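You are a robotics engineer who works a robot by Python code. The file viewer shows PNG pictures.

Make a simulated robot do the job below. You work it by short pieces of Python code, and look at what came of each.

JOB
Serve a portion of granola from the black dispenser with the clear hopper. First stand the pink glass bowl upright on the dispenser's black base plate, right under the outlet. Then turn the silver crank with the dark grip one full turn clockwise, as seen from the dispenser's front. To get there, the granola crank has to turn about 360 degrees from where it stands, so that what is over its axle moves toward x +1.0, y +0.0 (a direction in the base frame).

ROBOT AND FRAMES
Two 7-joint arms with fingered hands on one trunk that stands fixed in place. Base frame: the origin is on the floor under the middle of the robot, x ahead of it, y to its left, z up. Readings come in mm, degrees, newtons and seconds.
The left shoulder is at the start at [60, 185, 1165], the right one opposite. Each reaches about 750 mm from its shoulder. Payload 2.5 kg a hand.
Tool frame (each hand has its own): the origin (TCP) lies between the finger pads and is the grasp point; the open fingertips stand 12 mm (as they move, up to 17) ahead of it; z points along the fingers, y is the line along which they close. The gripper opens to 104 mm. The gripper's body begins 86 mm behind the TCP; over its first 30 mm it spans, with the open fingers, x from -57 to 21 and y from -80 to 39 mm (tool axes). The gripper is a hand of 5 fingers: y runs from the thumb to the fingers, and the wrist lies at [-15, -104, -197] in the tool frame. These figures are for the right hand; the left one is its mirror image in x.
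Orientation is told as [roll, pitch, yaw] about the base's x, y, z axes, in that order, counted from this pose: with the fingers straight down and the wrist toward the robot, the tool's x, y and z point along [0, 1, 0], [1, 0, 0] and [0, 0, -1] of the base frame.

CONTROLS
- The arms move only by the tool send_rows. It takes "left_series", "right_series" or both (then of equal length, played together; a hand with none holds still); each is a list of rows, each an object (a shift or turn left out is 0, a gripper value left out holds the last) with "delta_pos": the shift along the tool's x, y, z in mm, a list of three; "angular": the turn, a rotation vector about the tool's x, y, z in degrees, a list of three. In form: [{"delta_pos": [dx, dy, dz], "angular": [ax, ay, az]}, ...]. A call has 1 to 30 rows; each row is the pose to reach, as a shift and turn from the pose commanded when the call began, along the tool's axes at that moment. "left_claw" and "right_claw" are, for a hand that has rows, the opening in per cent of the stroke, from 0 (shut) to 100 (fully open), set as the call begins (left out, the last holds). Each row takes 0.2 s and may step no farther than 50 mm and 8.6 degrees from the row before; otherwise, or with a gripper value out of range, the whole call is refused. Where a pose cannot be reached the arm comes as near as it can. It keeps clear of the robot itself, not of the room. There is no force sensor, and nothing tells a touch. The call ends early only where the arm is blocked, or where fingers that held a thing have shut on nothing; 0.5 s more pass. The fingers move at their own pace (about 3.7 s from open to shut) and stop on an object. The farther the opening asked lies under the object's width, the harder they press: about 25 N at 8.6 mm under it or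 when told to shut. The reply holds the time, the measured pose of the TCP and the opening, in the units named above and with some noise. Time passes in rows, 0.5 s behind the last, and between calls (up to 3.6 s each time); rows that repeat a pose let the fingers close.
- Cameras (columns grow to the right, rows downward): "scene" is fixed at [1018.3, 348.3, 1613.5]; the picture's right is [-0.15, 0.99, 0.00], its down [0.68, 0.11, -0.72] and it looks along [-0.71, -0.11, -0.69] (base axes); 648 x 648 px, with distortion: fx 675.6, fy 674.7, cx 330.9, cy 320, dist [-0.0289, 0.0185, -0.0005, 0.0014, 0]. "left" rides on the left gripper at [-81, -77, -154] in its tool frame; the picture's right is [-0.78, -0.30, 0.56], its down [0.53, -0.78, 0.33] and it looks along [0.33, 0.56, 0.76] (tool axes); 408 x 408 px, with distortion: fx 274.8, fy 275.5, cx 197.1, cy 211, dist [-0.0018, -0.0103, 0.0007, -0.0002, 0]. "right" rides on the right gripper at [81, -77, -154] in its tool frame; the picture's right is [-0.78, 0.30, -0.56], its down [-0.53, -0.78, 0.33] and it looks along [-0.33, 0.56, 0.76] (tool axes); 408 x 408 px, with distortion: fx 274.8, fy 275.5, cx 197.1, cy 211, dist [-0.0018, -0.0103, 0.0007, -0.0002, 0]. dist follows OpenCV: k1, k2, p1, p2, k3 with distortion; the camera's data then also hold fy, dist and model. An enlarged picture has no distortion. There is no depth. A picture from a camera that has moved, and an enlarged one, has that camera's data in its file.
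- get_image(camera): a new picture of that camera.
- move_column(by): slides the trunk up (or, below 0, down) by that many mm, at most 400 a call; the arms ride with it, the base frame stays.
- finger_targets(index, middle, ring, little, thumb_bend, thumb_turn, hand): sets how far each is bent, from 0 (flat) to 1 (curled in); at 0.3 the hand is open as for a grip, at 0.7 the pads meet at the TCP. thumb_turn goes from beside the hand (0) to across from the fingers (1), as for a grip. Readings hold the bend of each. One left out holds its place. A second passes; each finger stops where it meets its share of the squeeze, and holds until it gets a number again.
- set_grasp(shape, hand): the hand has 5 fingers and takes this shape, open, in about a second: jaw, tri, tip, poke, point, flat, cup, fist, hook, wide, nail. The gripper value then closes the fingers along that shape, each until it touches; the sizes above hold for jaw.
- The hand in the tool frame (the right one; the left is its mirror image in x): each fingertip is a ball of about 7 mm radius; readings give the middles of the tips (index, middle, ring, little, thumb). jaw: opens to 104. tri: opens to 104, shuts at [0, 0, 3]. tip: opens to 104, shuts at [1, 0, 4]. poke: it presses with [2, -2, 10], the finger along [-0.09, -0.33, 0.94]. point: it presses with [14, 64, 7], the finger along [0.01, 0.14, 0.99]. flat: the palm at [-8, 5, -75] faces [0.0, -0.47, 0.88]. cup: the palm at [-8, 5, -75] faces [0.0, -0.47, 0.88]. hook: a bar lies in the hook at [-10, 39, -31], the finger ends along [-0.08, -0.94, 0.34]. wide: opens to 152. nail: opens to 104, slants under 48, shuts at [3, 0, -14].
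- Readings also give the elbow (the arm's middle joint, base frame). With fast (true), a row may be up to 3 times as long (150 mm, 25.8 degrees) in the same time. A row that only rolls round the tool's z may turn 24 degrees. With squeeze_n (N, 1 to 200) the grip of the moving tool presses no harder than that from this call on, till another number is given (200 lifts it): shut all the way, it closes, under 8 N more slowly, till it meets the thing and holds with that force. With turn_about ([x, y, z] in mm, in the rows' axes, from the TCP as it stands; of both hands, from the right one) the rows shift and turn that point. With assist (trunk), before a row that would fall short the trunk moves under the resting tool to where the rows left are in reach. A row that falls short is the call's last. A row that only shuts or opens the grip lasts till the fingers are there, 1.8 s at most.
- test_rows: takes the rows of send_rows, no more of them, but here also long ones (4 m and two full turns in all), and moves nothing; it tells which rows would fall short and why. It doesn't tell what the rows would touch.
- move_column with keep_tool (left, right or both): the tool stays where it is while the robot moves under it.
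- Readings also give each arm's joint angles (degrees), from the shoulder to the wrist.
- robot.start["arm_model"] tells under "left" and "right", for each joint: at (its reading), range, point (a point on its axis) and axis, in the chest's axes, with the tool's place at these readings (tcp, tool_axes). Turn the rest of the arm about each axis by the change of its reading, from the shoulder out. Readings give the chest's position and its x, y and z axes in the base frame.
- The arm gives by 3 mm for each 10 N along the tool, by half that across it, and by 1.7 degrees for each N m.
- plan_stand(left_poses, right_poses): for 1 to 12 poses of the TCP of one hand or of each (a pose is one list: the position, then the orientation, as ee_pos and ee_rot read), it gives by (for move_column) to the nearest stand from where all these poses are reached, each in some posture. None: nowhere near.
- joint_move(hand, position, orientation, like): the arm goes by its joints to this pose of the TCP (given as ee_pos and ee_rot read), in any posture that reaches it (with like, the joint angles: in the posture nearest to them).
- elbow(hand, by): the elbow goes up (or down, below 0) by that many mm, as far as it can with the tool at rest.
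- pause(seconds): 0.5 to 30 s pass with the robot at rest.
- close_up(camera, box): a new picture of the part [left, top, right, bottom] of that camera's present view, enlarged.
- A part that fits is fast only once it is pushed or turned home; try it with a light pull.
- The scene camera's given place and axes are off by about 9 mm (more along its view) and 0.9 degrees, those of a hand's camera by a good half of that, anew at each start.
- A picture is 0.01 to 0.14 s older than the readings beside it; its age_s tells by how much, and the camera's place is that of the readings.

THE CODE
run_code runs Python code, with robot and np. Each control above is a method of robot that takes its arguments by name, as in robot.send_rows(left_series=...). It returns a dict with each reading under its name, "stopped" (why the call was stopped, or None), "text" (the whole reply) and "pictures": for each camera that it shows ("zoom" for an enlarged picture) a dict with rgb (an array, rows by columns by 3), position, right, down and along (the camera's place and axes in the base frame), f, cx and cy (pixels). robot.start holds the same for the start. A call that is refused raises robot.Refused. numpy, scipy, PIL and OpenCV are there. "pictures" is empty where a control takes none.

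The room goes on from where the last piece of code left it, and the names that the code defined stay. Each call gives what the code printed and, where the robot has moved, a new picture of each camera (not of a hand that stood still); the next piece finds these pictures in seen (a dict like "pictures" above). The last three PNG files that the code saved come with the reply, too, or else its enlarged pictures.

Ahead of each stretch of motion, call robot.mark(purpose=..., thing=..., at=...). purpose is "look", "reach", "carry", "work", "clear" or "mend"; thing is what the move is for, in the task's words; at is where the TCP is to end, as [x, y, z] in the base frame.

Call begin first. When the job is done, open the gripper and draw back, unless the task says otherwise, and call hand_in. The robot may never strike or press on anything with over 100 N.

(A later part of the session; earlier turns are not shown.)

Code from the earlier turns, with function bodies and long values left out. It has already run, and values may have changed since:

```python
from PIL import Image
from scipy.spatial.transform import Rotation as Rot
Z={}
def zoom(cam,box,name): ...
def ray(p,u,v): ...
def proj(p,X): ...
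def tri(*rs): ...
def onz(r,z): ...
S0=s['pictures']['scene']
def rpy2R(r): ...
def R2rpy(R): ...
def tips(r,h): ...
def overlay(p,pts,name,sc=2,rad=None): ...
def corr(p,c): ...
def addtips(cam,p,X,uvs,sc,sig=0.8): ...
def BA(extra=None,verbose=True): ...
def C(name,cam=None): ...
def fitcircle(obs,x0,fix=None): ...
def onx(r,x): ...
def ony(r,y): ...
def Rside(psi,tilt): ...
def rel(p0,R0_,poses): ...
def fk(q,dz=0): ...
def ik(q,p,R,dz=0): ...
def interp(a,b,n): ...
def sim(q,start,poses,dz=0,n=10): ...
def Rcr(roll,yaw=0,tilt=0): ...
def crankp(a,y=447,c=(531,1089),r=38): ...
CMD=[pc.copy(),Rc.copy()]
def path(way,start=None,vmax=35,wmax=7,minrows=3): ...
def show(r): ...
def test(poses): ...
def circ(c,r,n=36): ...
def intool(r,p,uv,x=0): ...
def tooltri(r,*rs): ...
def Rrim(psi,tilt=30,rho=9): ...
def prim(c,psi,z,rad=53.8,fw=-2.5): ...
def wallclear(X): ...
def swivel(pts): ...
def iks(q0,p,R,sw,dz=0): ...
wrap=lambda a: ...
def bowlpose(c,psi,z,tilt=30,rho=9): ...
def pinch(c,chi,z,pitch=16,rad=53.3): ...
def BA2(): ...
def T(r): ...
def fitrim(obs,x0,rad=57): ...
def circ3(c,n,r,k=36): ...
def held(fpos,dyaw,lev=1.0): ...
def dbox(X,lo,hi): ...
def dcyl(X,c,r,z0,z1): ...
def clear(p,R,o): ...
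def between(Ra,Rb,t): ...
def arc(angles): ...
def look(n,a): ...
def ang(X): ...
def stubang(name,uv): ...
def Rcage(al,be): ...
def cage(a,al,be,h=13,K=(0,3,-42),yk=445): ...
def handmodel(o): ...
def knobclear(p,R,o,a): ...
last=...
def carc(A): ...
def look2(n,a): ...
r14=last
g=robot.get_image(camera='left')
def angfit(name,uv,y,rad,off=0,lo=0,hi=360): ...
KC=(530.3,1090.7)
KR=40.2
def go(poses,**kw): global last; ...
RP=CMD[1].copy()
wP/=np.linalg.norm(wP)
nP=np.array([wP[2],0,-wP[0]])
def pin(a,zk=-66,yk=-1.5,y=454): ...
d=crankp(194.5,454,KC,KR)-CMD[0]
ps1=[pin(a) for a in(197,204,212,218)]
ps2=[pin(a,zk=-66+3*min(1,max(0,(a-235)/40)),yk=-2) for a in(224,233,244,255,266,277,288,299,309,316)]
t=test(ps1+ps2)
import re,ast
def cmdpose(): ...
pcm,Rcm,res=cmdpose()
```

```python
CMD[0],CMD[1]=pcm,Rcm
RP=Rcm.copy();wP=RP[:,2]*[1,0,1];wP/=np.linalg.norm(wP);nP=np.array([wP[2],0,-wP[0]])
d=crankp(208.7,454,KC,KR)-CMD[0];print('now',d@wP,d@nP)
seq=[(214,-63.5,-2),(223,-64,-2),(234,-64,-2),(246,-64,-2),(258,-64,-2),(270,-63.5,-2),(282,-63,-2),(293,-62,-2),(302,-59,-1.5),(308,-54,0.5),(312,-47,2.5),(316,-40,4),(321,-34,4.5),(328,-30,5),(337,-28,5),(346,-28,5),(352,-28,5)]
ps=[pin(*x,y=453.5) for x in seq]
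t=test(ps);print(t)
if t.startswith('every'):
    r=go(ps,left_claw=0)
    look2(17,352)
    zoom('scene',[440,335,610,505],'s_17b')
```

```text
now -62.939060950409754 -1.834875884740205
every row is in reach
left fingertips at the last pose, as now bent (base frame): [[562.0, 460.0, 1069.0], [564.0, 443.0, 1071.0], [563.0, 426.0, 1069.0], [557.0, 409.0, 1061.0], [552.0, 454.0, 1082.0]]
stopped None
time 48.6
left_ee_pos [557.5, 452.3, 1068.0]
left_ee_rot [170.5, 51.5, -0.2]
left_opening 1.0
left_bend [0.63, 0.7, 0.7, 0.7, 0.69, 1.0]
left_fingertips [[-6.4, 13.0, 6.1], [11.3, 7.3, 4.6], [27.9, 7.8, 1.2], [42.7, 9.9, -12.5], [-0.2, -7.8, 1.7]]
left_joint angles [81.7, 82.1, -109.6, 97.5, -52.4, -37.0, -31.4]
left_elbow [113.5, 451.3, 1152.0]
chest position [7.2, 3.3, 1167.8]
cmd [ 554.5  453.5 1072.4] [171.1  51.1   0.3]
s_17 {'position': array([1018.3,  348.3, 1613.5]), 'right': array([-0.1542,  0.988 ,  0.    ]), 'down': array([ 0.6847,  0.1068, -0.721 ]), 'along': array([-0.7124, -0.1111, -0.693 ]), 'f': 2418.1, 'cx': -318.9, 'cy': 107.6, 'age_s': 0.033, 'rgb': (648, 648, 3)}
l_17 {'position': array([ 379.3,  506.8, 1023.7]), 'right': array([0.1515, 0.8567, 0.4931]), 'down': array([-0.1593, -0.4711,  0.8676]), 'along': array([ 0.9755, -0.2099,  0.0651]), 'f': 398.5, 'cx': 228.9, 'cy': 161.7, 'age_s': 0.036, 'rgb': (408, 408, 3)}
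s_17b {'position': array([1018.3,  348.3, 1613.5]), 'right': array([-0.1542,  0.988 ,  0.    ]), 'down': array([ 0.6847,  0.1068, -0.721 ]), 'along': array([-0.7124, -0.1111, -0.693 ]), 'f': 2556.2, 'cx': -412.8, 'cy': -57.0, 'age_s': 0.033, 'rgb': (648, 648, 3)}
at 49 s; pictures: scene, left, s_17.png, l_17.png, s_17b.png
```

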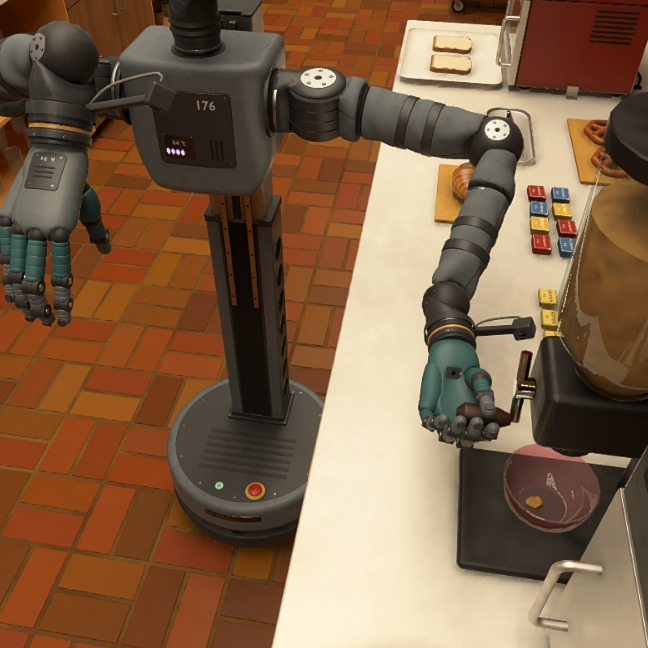

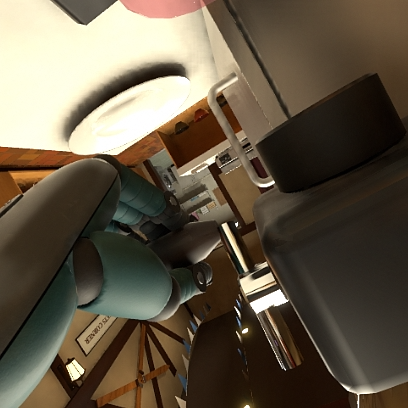

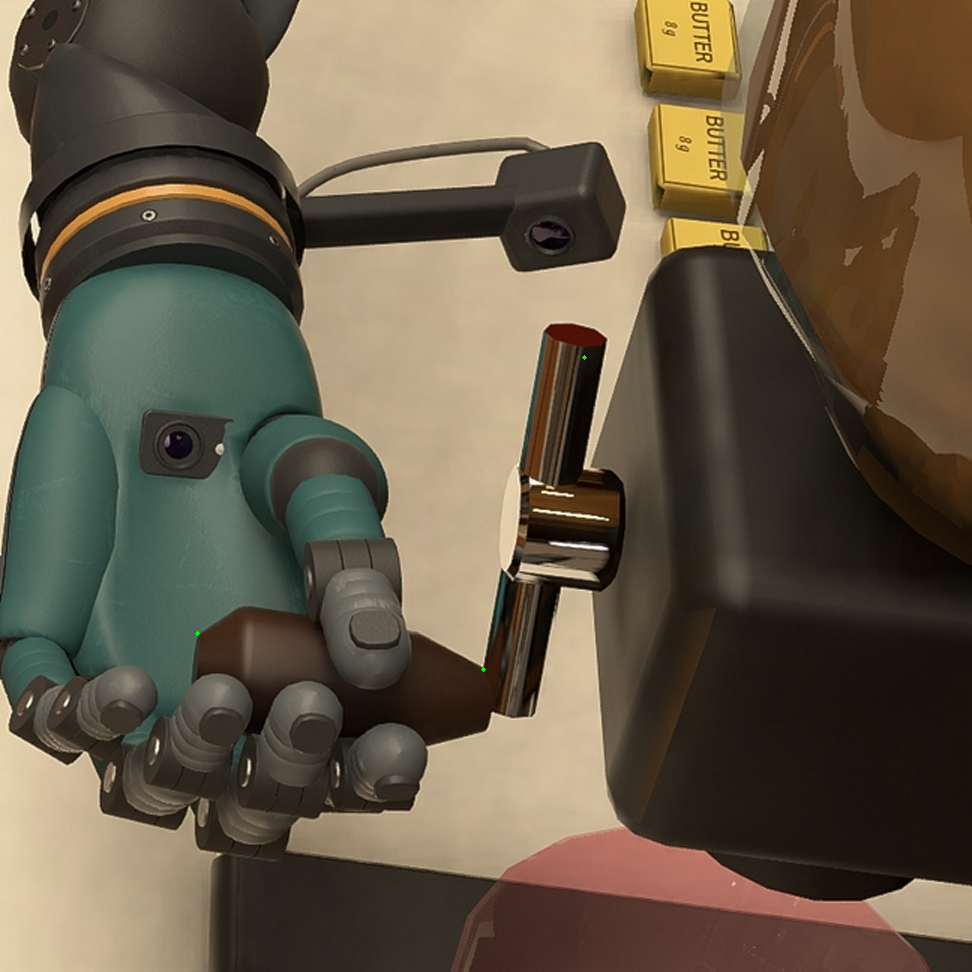

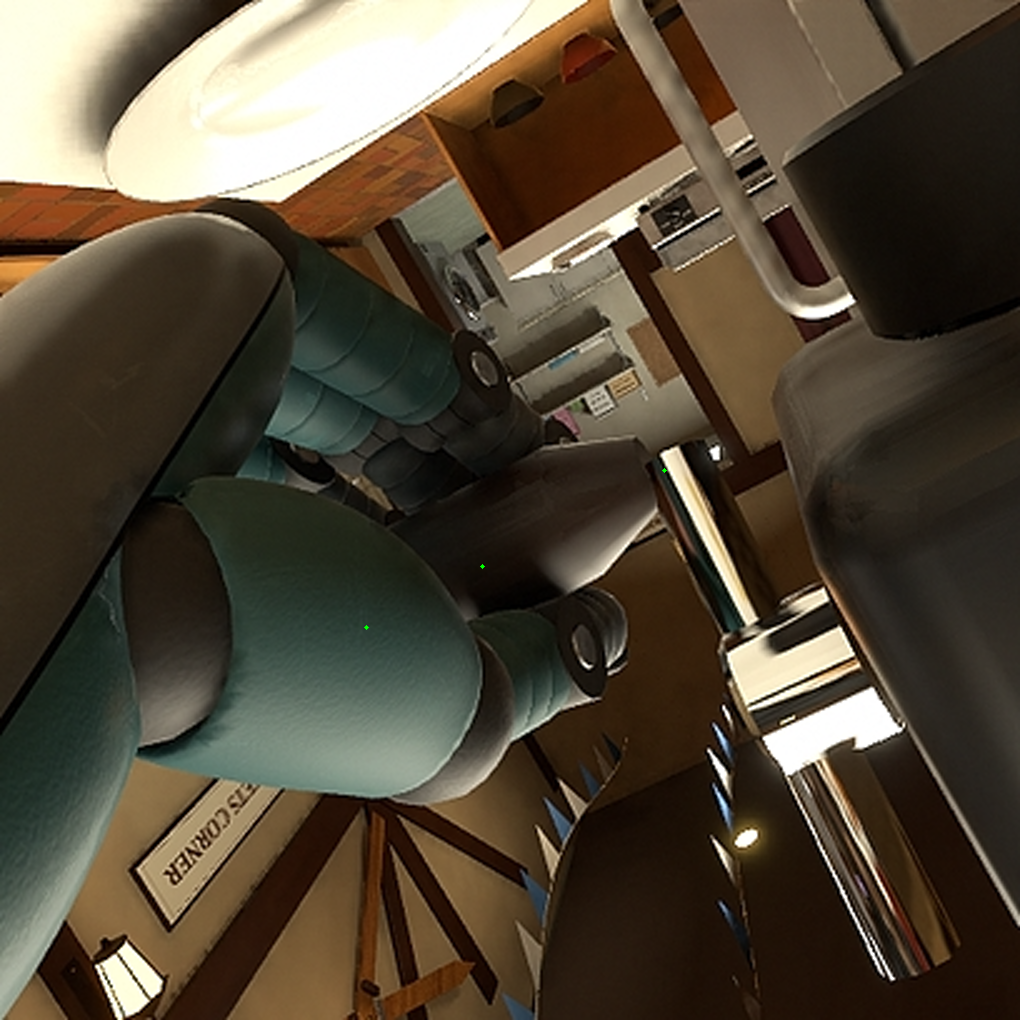

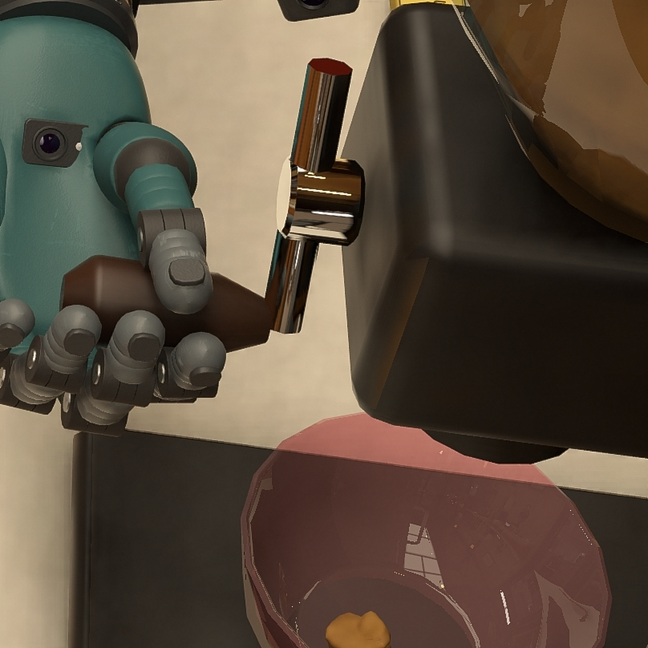

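```python
print('cap',angfit('s_17',np.array([196,660])/1.5-.5,422.5,KR,lo=315,hi=380))
print('stub',angfit('s_17',np.array([575,336])/1.5-.5,484.0,40.2,off=180,lo=315,hi=380))
print('start cap',angfit('s_9',np.array([342,510])/1.5-.5,422.5,KR,lo=315,hi=380))
print('start stub',angfit('s_9',np.array([777,248])/1.5-.5,484.0,40.2,off=180,lo=315,hi=380))
pm,Rm=T(last);AXP=np.array([KC[0],0,KC[1]])
def rigid(da,f=1):
    Q=Rot.from_euler('y',da,degrees=True).as_matrix();p=CMD[0]+(pm-CMD[0])*f
    return (AXP+Q@(p-AXP),Q@between(CMD[1],Rm,f))
print(AXP+Rot.from_euler('y',23,degrees=True).as_matrix()@(crankp(337,450,KC,KR)-AXP))
psF=[rigid(a,f) for a,f in((2,.5),(6,.85),(11,.85),(16,.85),(21,.85),(24,.85))]
for p,R in psF:print(p.round(0),clear(p,R,0))
print(test(psF))
```

```text
cap (np.float64(339.0), np.float64(1.1))
stub (np.float64(339.0), np.float64(1.5))
start cap (np.float64(359.5), np.float64(1.0))
start stub (np.float64(361.0), np.float64(1.2))
[ 530.3  450.  1050.5]
[ 555.  453. 1069.] {'body': 25, 'hop': 56, 'out': 53, 'knob': -8, 'arm': 10, 'bowl': 74, 'top': 135, 'warm': 113}
[ 555.  452. 1066.] {'body': 26, 'hop': 59, 'out': 53, 'knob': -8, 'arm': 10, 'bowl': 75, 'top': 136, 'warm': 114}
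[ 552.  452. 1064.] {'body': 26, 'hop': 60, 'out': 53, 'knob': -10, 'arm': 9, 'bowl': 78, 'top': 140, 'warm': 116}
[ 550.  452. 1062.] {'body': 26, 'hop': 61, 'out': 53, 'knob': -9, 'arm': 8, 'bowl': 82, 'top': 144, 'warm': 119}
[ 547.  452. 1061.] {'body': 26, 'hop': 61, 'out': 53, 'knob': -10, 'arm': 8, 'bowl': 87, 'top': 148, 'warm': 122}
[ 546.  452. 1060.] {'body': 26, 'hop': 59, 'out': 53, 'knob': -10, 'arm': 7, 'bowl': 90, 'top': 150, 'warm': 124}
every row is in reach
left fingertips at the last pose, as now bent (base frame): [[553.0, 460.0, 1050.0], [553.0, 442.0, 1054.0], [552.0, 425.0, 1053.0], [544.0, 408.0, 1049.0], [547.0, 453.0, 1068.0]]
at 49 s; pictures: scene
```

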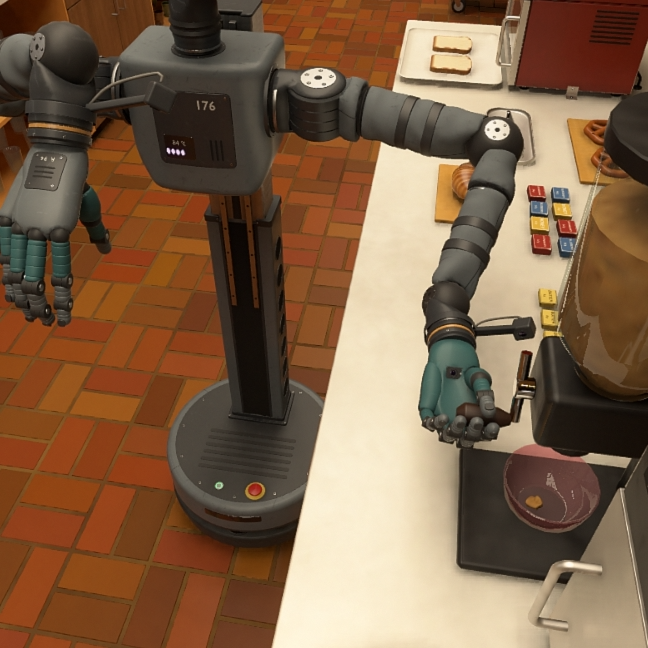

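```python
psF=[rigid(a,f) for a,f in((2.5,.5),(8,.85),(14,.85),(20,.85),(25,.85),(28,.85))]
robot.mark(purpose='work',thing='silver crank with the dark grip',at=psF[-1][0].tolist())
r=go(psF)
look2(18,360)
zoom('scene',[455,400,635,580],'s_18b')
```

```text
stopped None
time 50.6
left_ee_pos [545.1, 452.2, 1056.7]
left_ee_rot [167.6, 79.4, -3.1]
left_opening 0.6
left_bend [0.68, 0.7, 0.7, 0.7, 0.69, 1.0]
left_fingertips [[-6.9, 9.5, 3.5], [11.3, 7.3, 4.6], [27.9, 7.8, 1.2], [42.7, 9.9, -12.5], [-1.4, -6.4, 3.0]]
left_joint angles [99.7, 89.5, -108.1, 105.7, 39.1, -29.3, -121.6]
left_elbow [81.4, 455.7, 1164.3]
chest position [6.7, 3.4, 1167.8]
cmd [ 543.6  452.5 1058.7] [170.3  79.4  -0.4]
s_18 {'position': array([1018.3,  348.3, 1613.5]), 'right': array([-0.1542,  0.988 ,  0.    ]), 'down': array([ 0.6847,  0.1068, -0.721 ]), 'along': array([-0.7124, -0.1111, -0.693 ]), 'f': 2418.1, 'cx': -318.9, 'cy': 107.6, 'age_s': 0.036, 'rgb': (648, 648, 3)}
l_18 {'position': array([ 366.7,  506.6, 1101. ]), 'right': array([0.3653, 0.8582, 0.3605]), 'down': array([ 0.2638, -0.4668,  0.844 ]), 'along': array([ 0.8928, -0.2132, -0.397 ]), 'f': 398.5, 'cx': 228.9, 'cy': 161.7, 'age_s': 0.04, 'rgb': (408, 408, 3)}
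s_18b {'position': array([1018.3,  348.3, 1613.5]), 'right': array([-0.1542,  0.988 ,  0.    ]), 'down': array([ 0.6847,  0.1068, -0.721 ]), 'along': array([-0.7124, -0.1111, -0.693 ]), 'f': 2404.7, 'cx': -441.6, 'cy': -285.7, 'age_s': 0.036, 'rgb': (648, 648, 3)}
at 51 s; pictures: scene, left, s_18.png, l_18.png, s_18b.png
```

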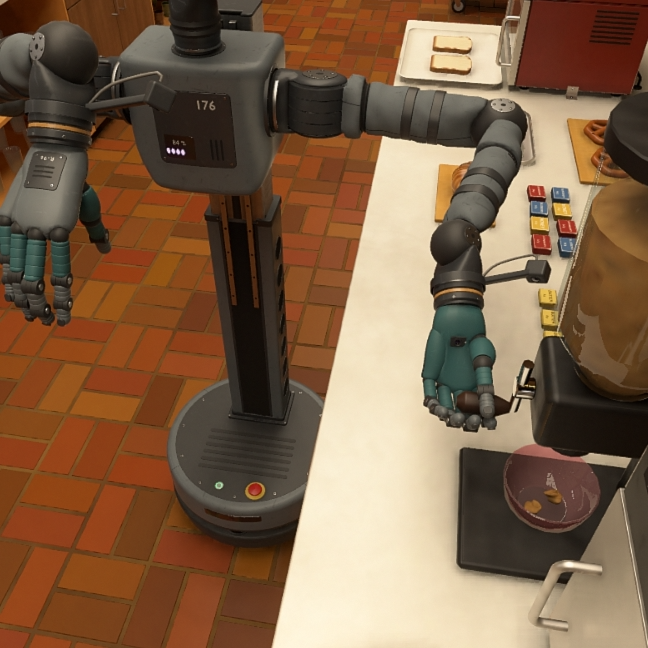

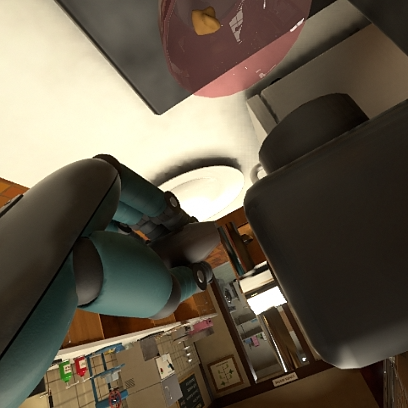

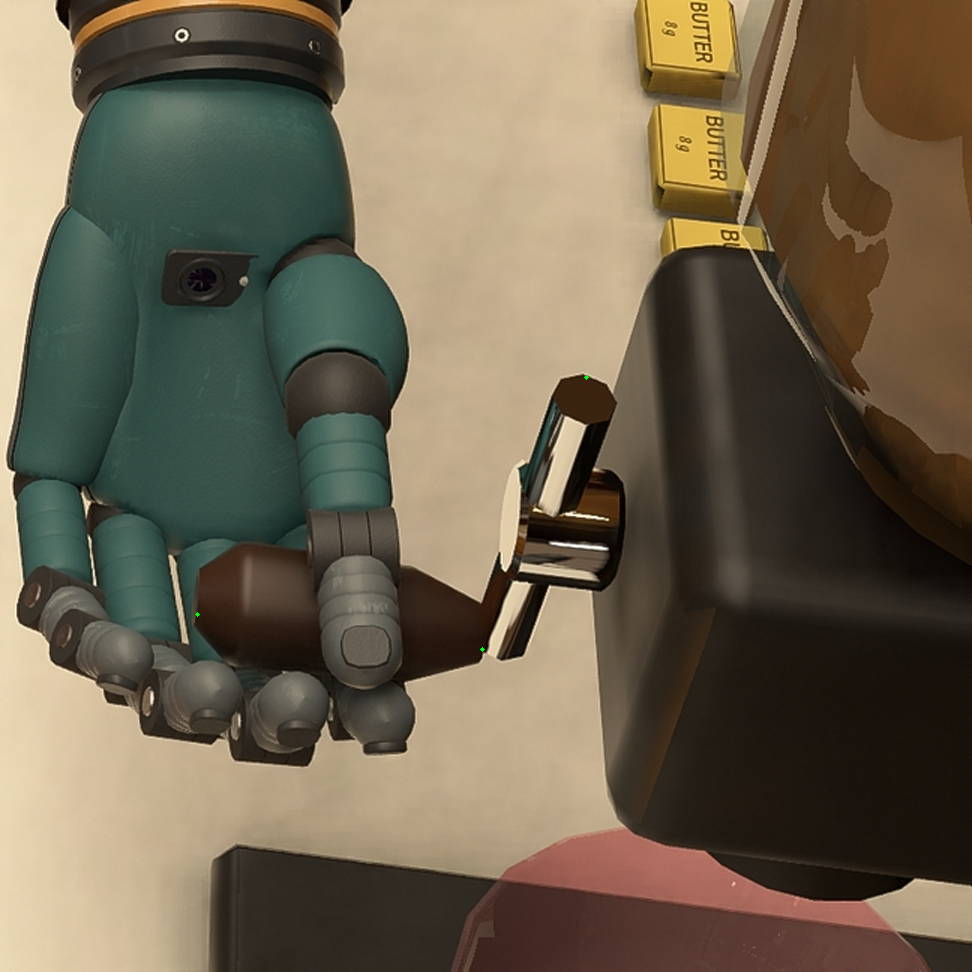

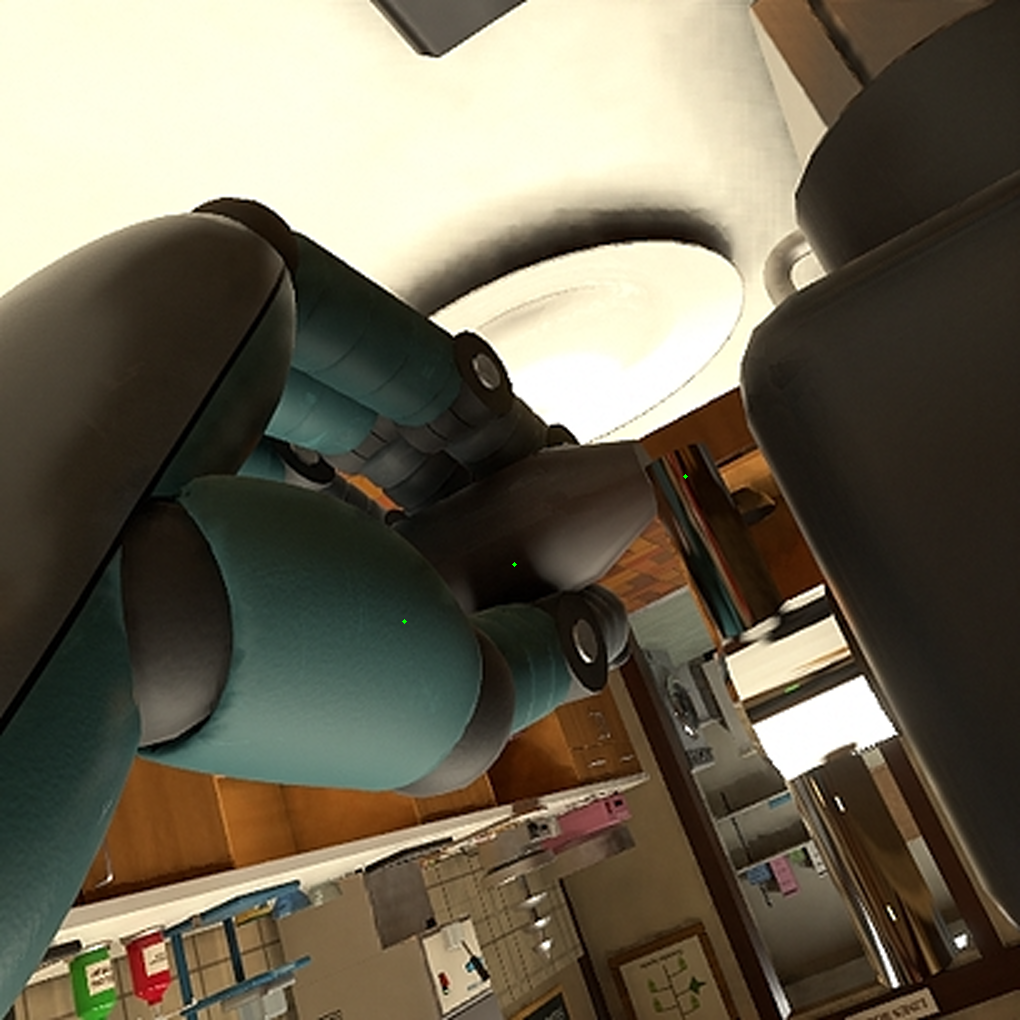

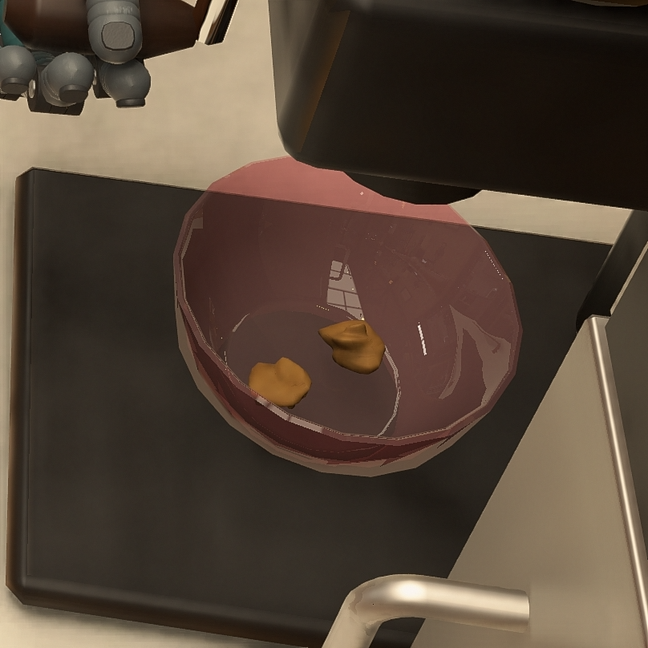

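```python
print('cap',angfit('s_18',np.array([196,595])/1.5-.5,422.5,KR,lo=315,hi=400),'stub',angfit('s_18',np.array([584,399])/1.5-.5,484.0,40.2,off=180,lo=315,hi=400))
end=np.array([440,375,1062.])
psE=path([(CMD[0]+[-40,-28,-5],CMD[1]),(end,CMD[1])],vmax=24)
t=test(psE);print(t)
robot.mark(purpose='clear',thing='silver crank with the dark grip',at=end.tolist())
r=go([tuple(CMD)],left_claw=48)
if t.startswith('every') and r['left_opening']>38:
    r=go(psE)
zoom('scene',[400,320,560,480],'s_19');zoom('scene',[440,400,648,608],'s_19b')
Image.fromarray(np.hstack([Z['s_9']['rgb'],Z['s_19']['rgb']])).save('s_19.png')
now=robot.get_image(camera='scene')['pictures']['scene']['rgb']
Image.fromarray(np.hstack([S0['rgb'],now])).save('cmp.png')
```

```text
cap (np.float64(367.0), np.float64(1.5)) stub (np.float64(367.0), np.float64(0.9))
every row is in reach
left fingertips at the last pose, as now bent (base frame): [[445.0, 383.0, 1054.0], [447.0, 365.0, 1056.0], [446.0, 347.0, 1055.0], [437.0, 331.0, 1051.0], [442.0, 377.0, 1069.0]]
stopped None
time 51.9
left_ee_pos [544.5, 452.7, 1059.8]
left_ee_rot [170.1, 79.5, -0.9]
left_opening 50.1
left_bend [0.51, 0.51, 0.51, 0.51, 0.5, 1.0]
left_fingertips [[-6.0, 32.1, 4.1], [11.1, 32.0, 3.9], [28.3, 32.1, -0.5], [42.9, 33.8, -12.4], [0.6, -33.1, 2.8]]
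left_joint angles [99.8, 89.2, -108.0, 105.2, 39.5, -29.4, -122.2]
left_elbow [82.1, 454.3, 1164.3]
chest position [4.4, 2.5, 1166.0]
cmd [ 543.6  452.5 1058.7] [170.3  79.4  -0.4]
stopped None
time 53.8
left_ee_pos [441.7, 375.0, 1061.6]
left_ee_rot [170.0, 79.5, -0.9]
left_opening 50.4
left_bend [0.51, 0.51, 0.51, 0.51, 0.5, 1.0]
left_fingertips [[-6.0, 32.1, 4.1], [11.1, 32.0, 3.9], [27.5, 33.9, 0.0], [42.9, 33.8, -12.4], [0.6, -33.1, 2.8]]
left_joint angles [104.6, 106.2, -112.7, 138.3, 25.7, -46.1, -111.8]
left_elbow [7.1, 447.7, 1146.7]
chest position [3.9, 3.2, 1167.3]
cmd [ 440.  375. 1062.] [170.3  79.4  -0.4]
s_19 {'position': array([1018.3,  348.3, 1613.5]), 'right': array([-0.1542,  0.988 ,  0.    ]), 'down': array([ 0.6847,  0.1068, -0.721 ]), 'along': array([-0.7124, -0.1111, -0.693 ]), 'f': 2720.8, 'cx': -278.0, 'cy': -0.1, 'age_s': 0.024, 'rgb': (648, 648, 3)}
s_19b {'position': array([1018.3,  348.3, 1613.5]), 'right': array([-0.1542,  0.988 ,  0.    ]), 'down': array([ 0.6847,  0.1068, -0.721 ]), 'along': array([-0.7124, -0.1111, -0.693 ]), 'f': 2078.4, 'cx': -335.0, 'cy': -246.7, 'age_s': 0.024, 'rgb': (648, 648, 3)}
at 54 s; pictures: scene, left, s_19b.png, s_19.png, cmp.png
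```

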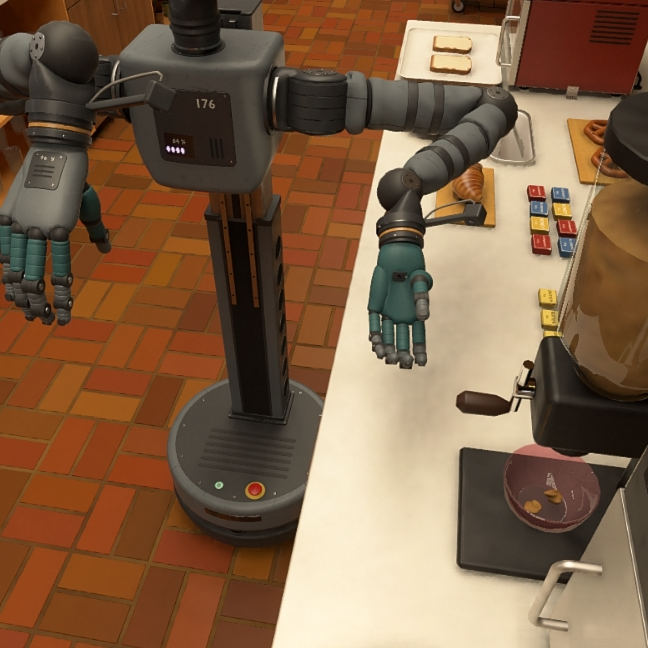

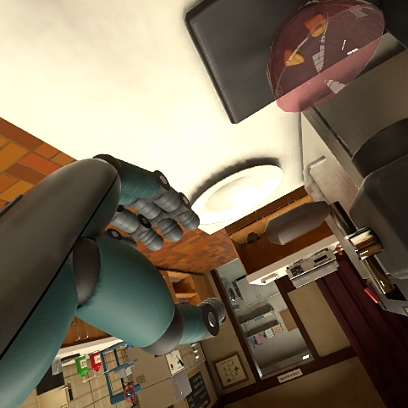

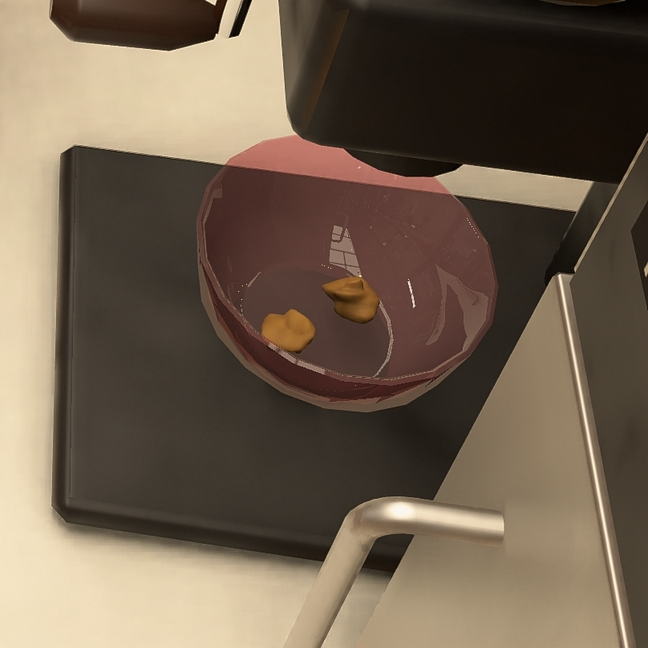

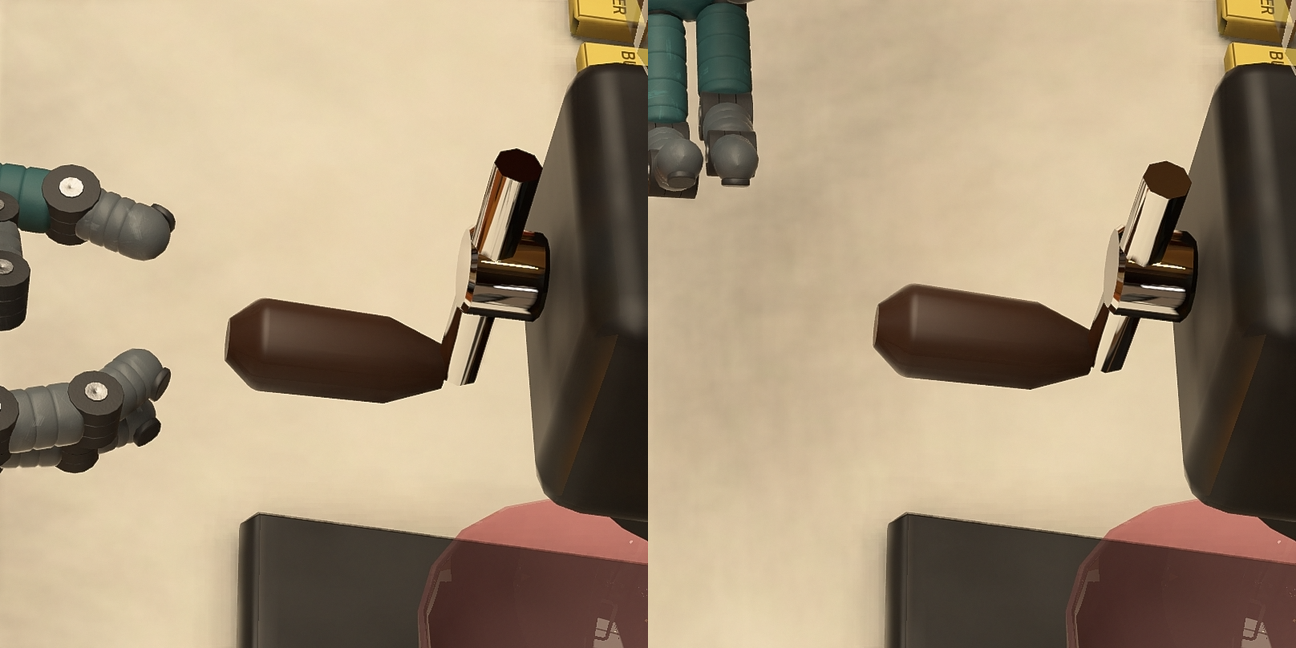

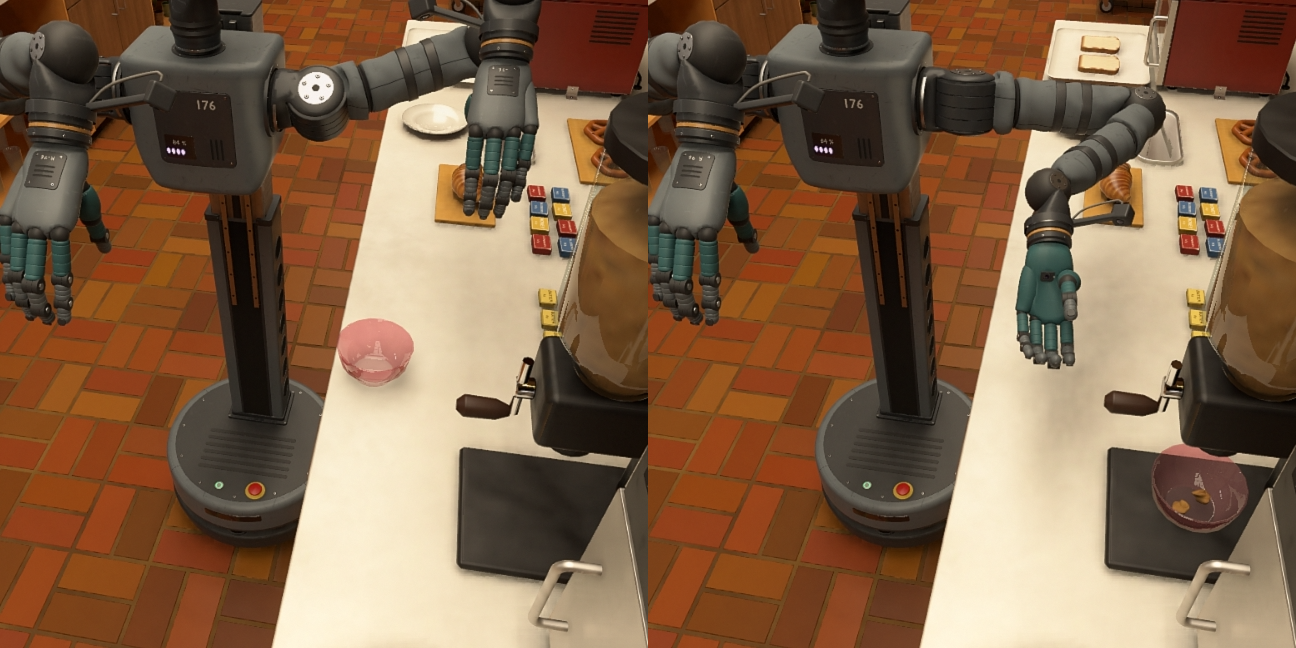

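Request:
hand_in()

```text
Handed in.
```

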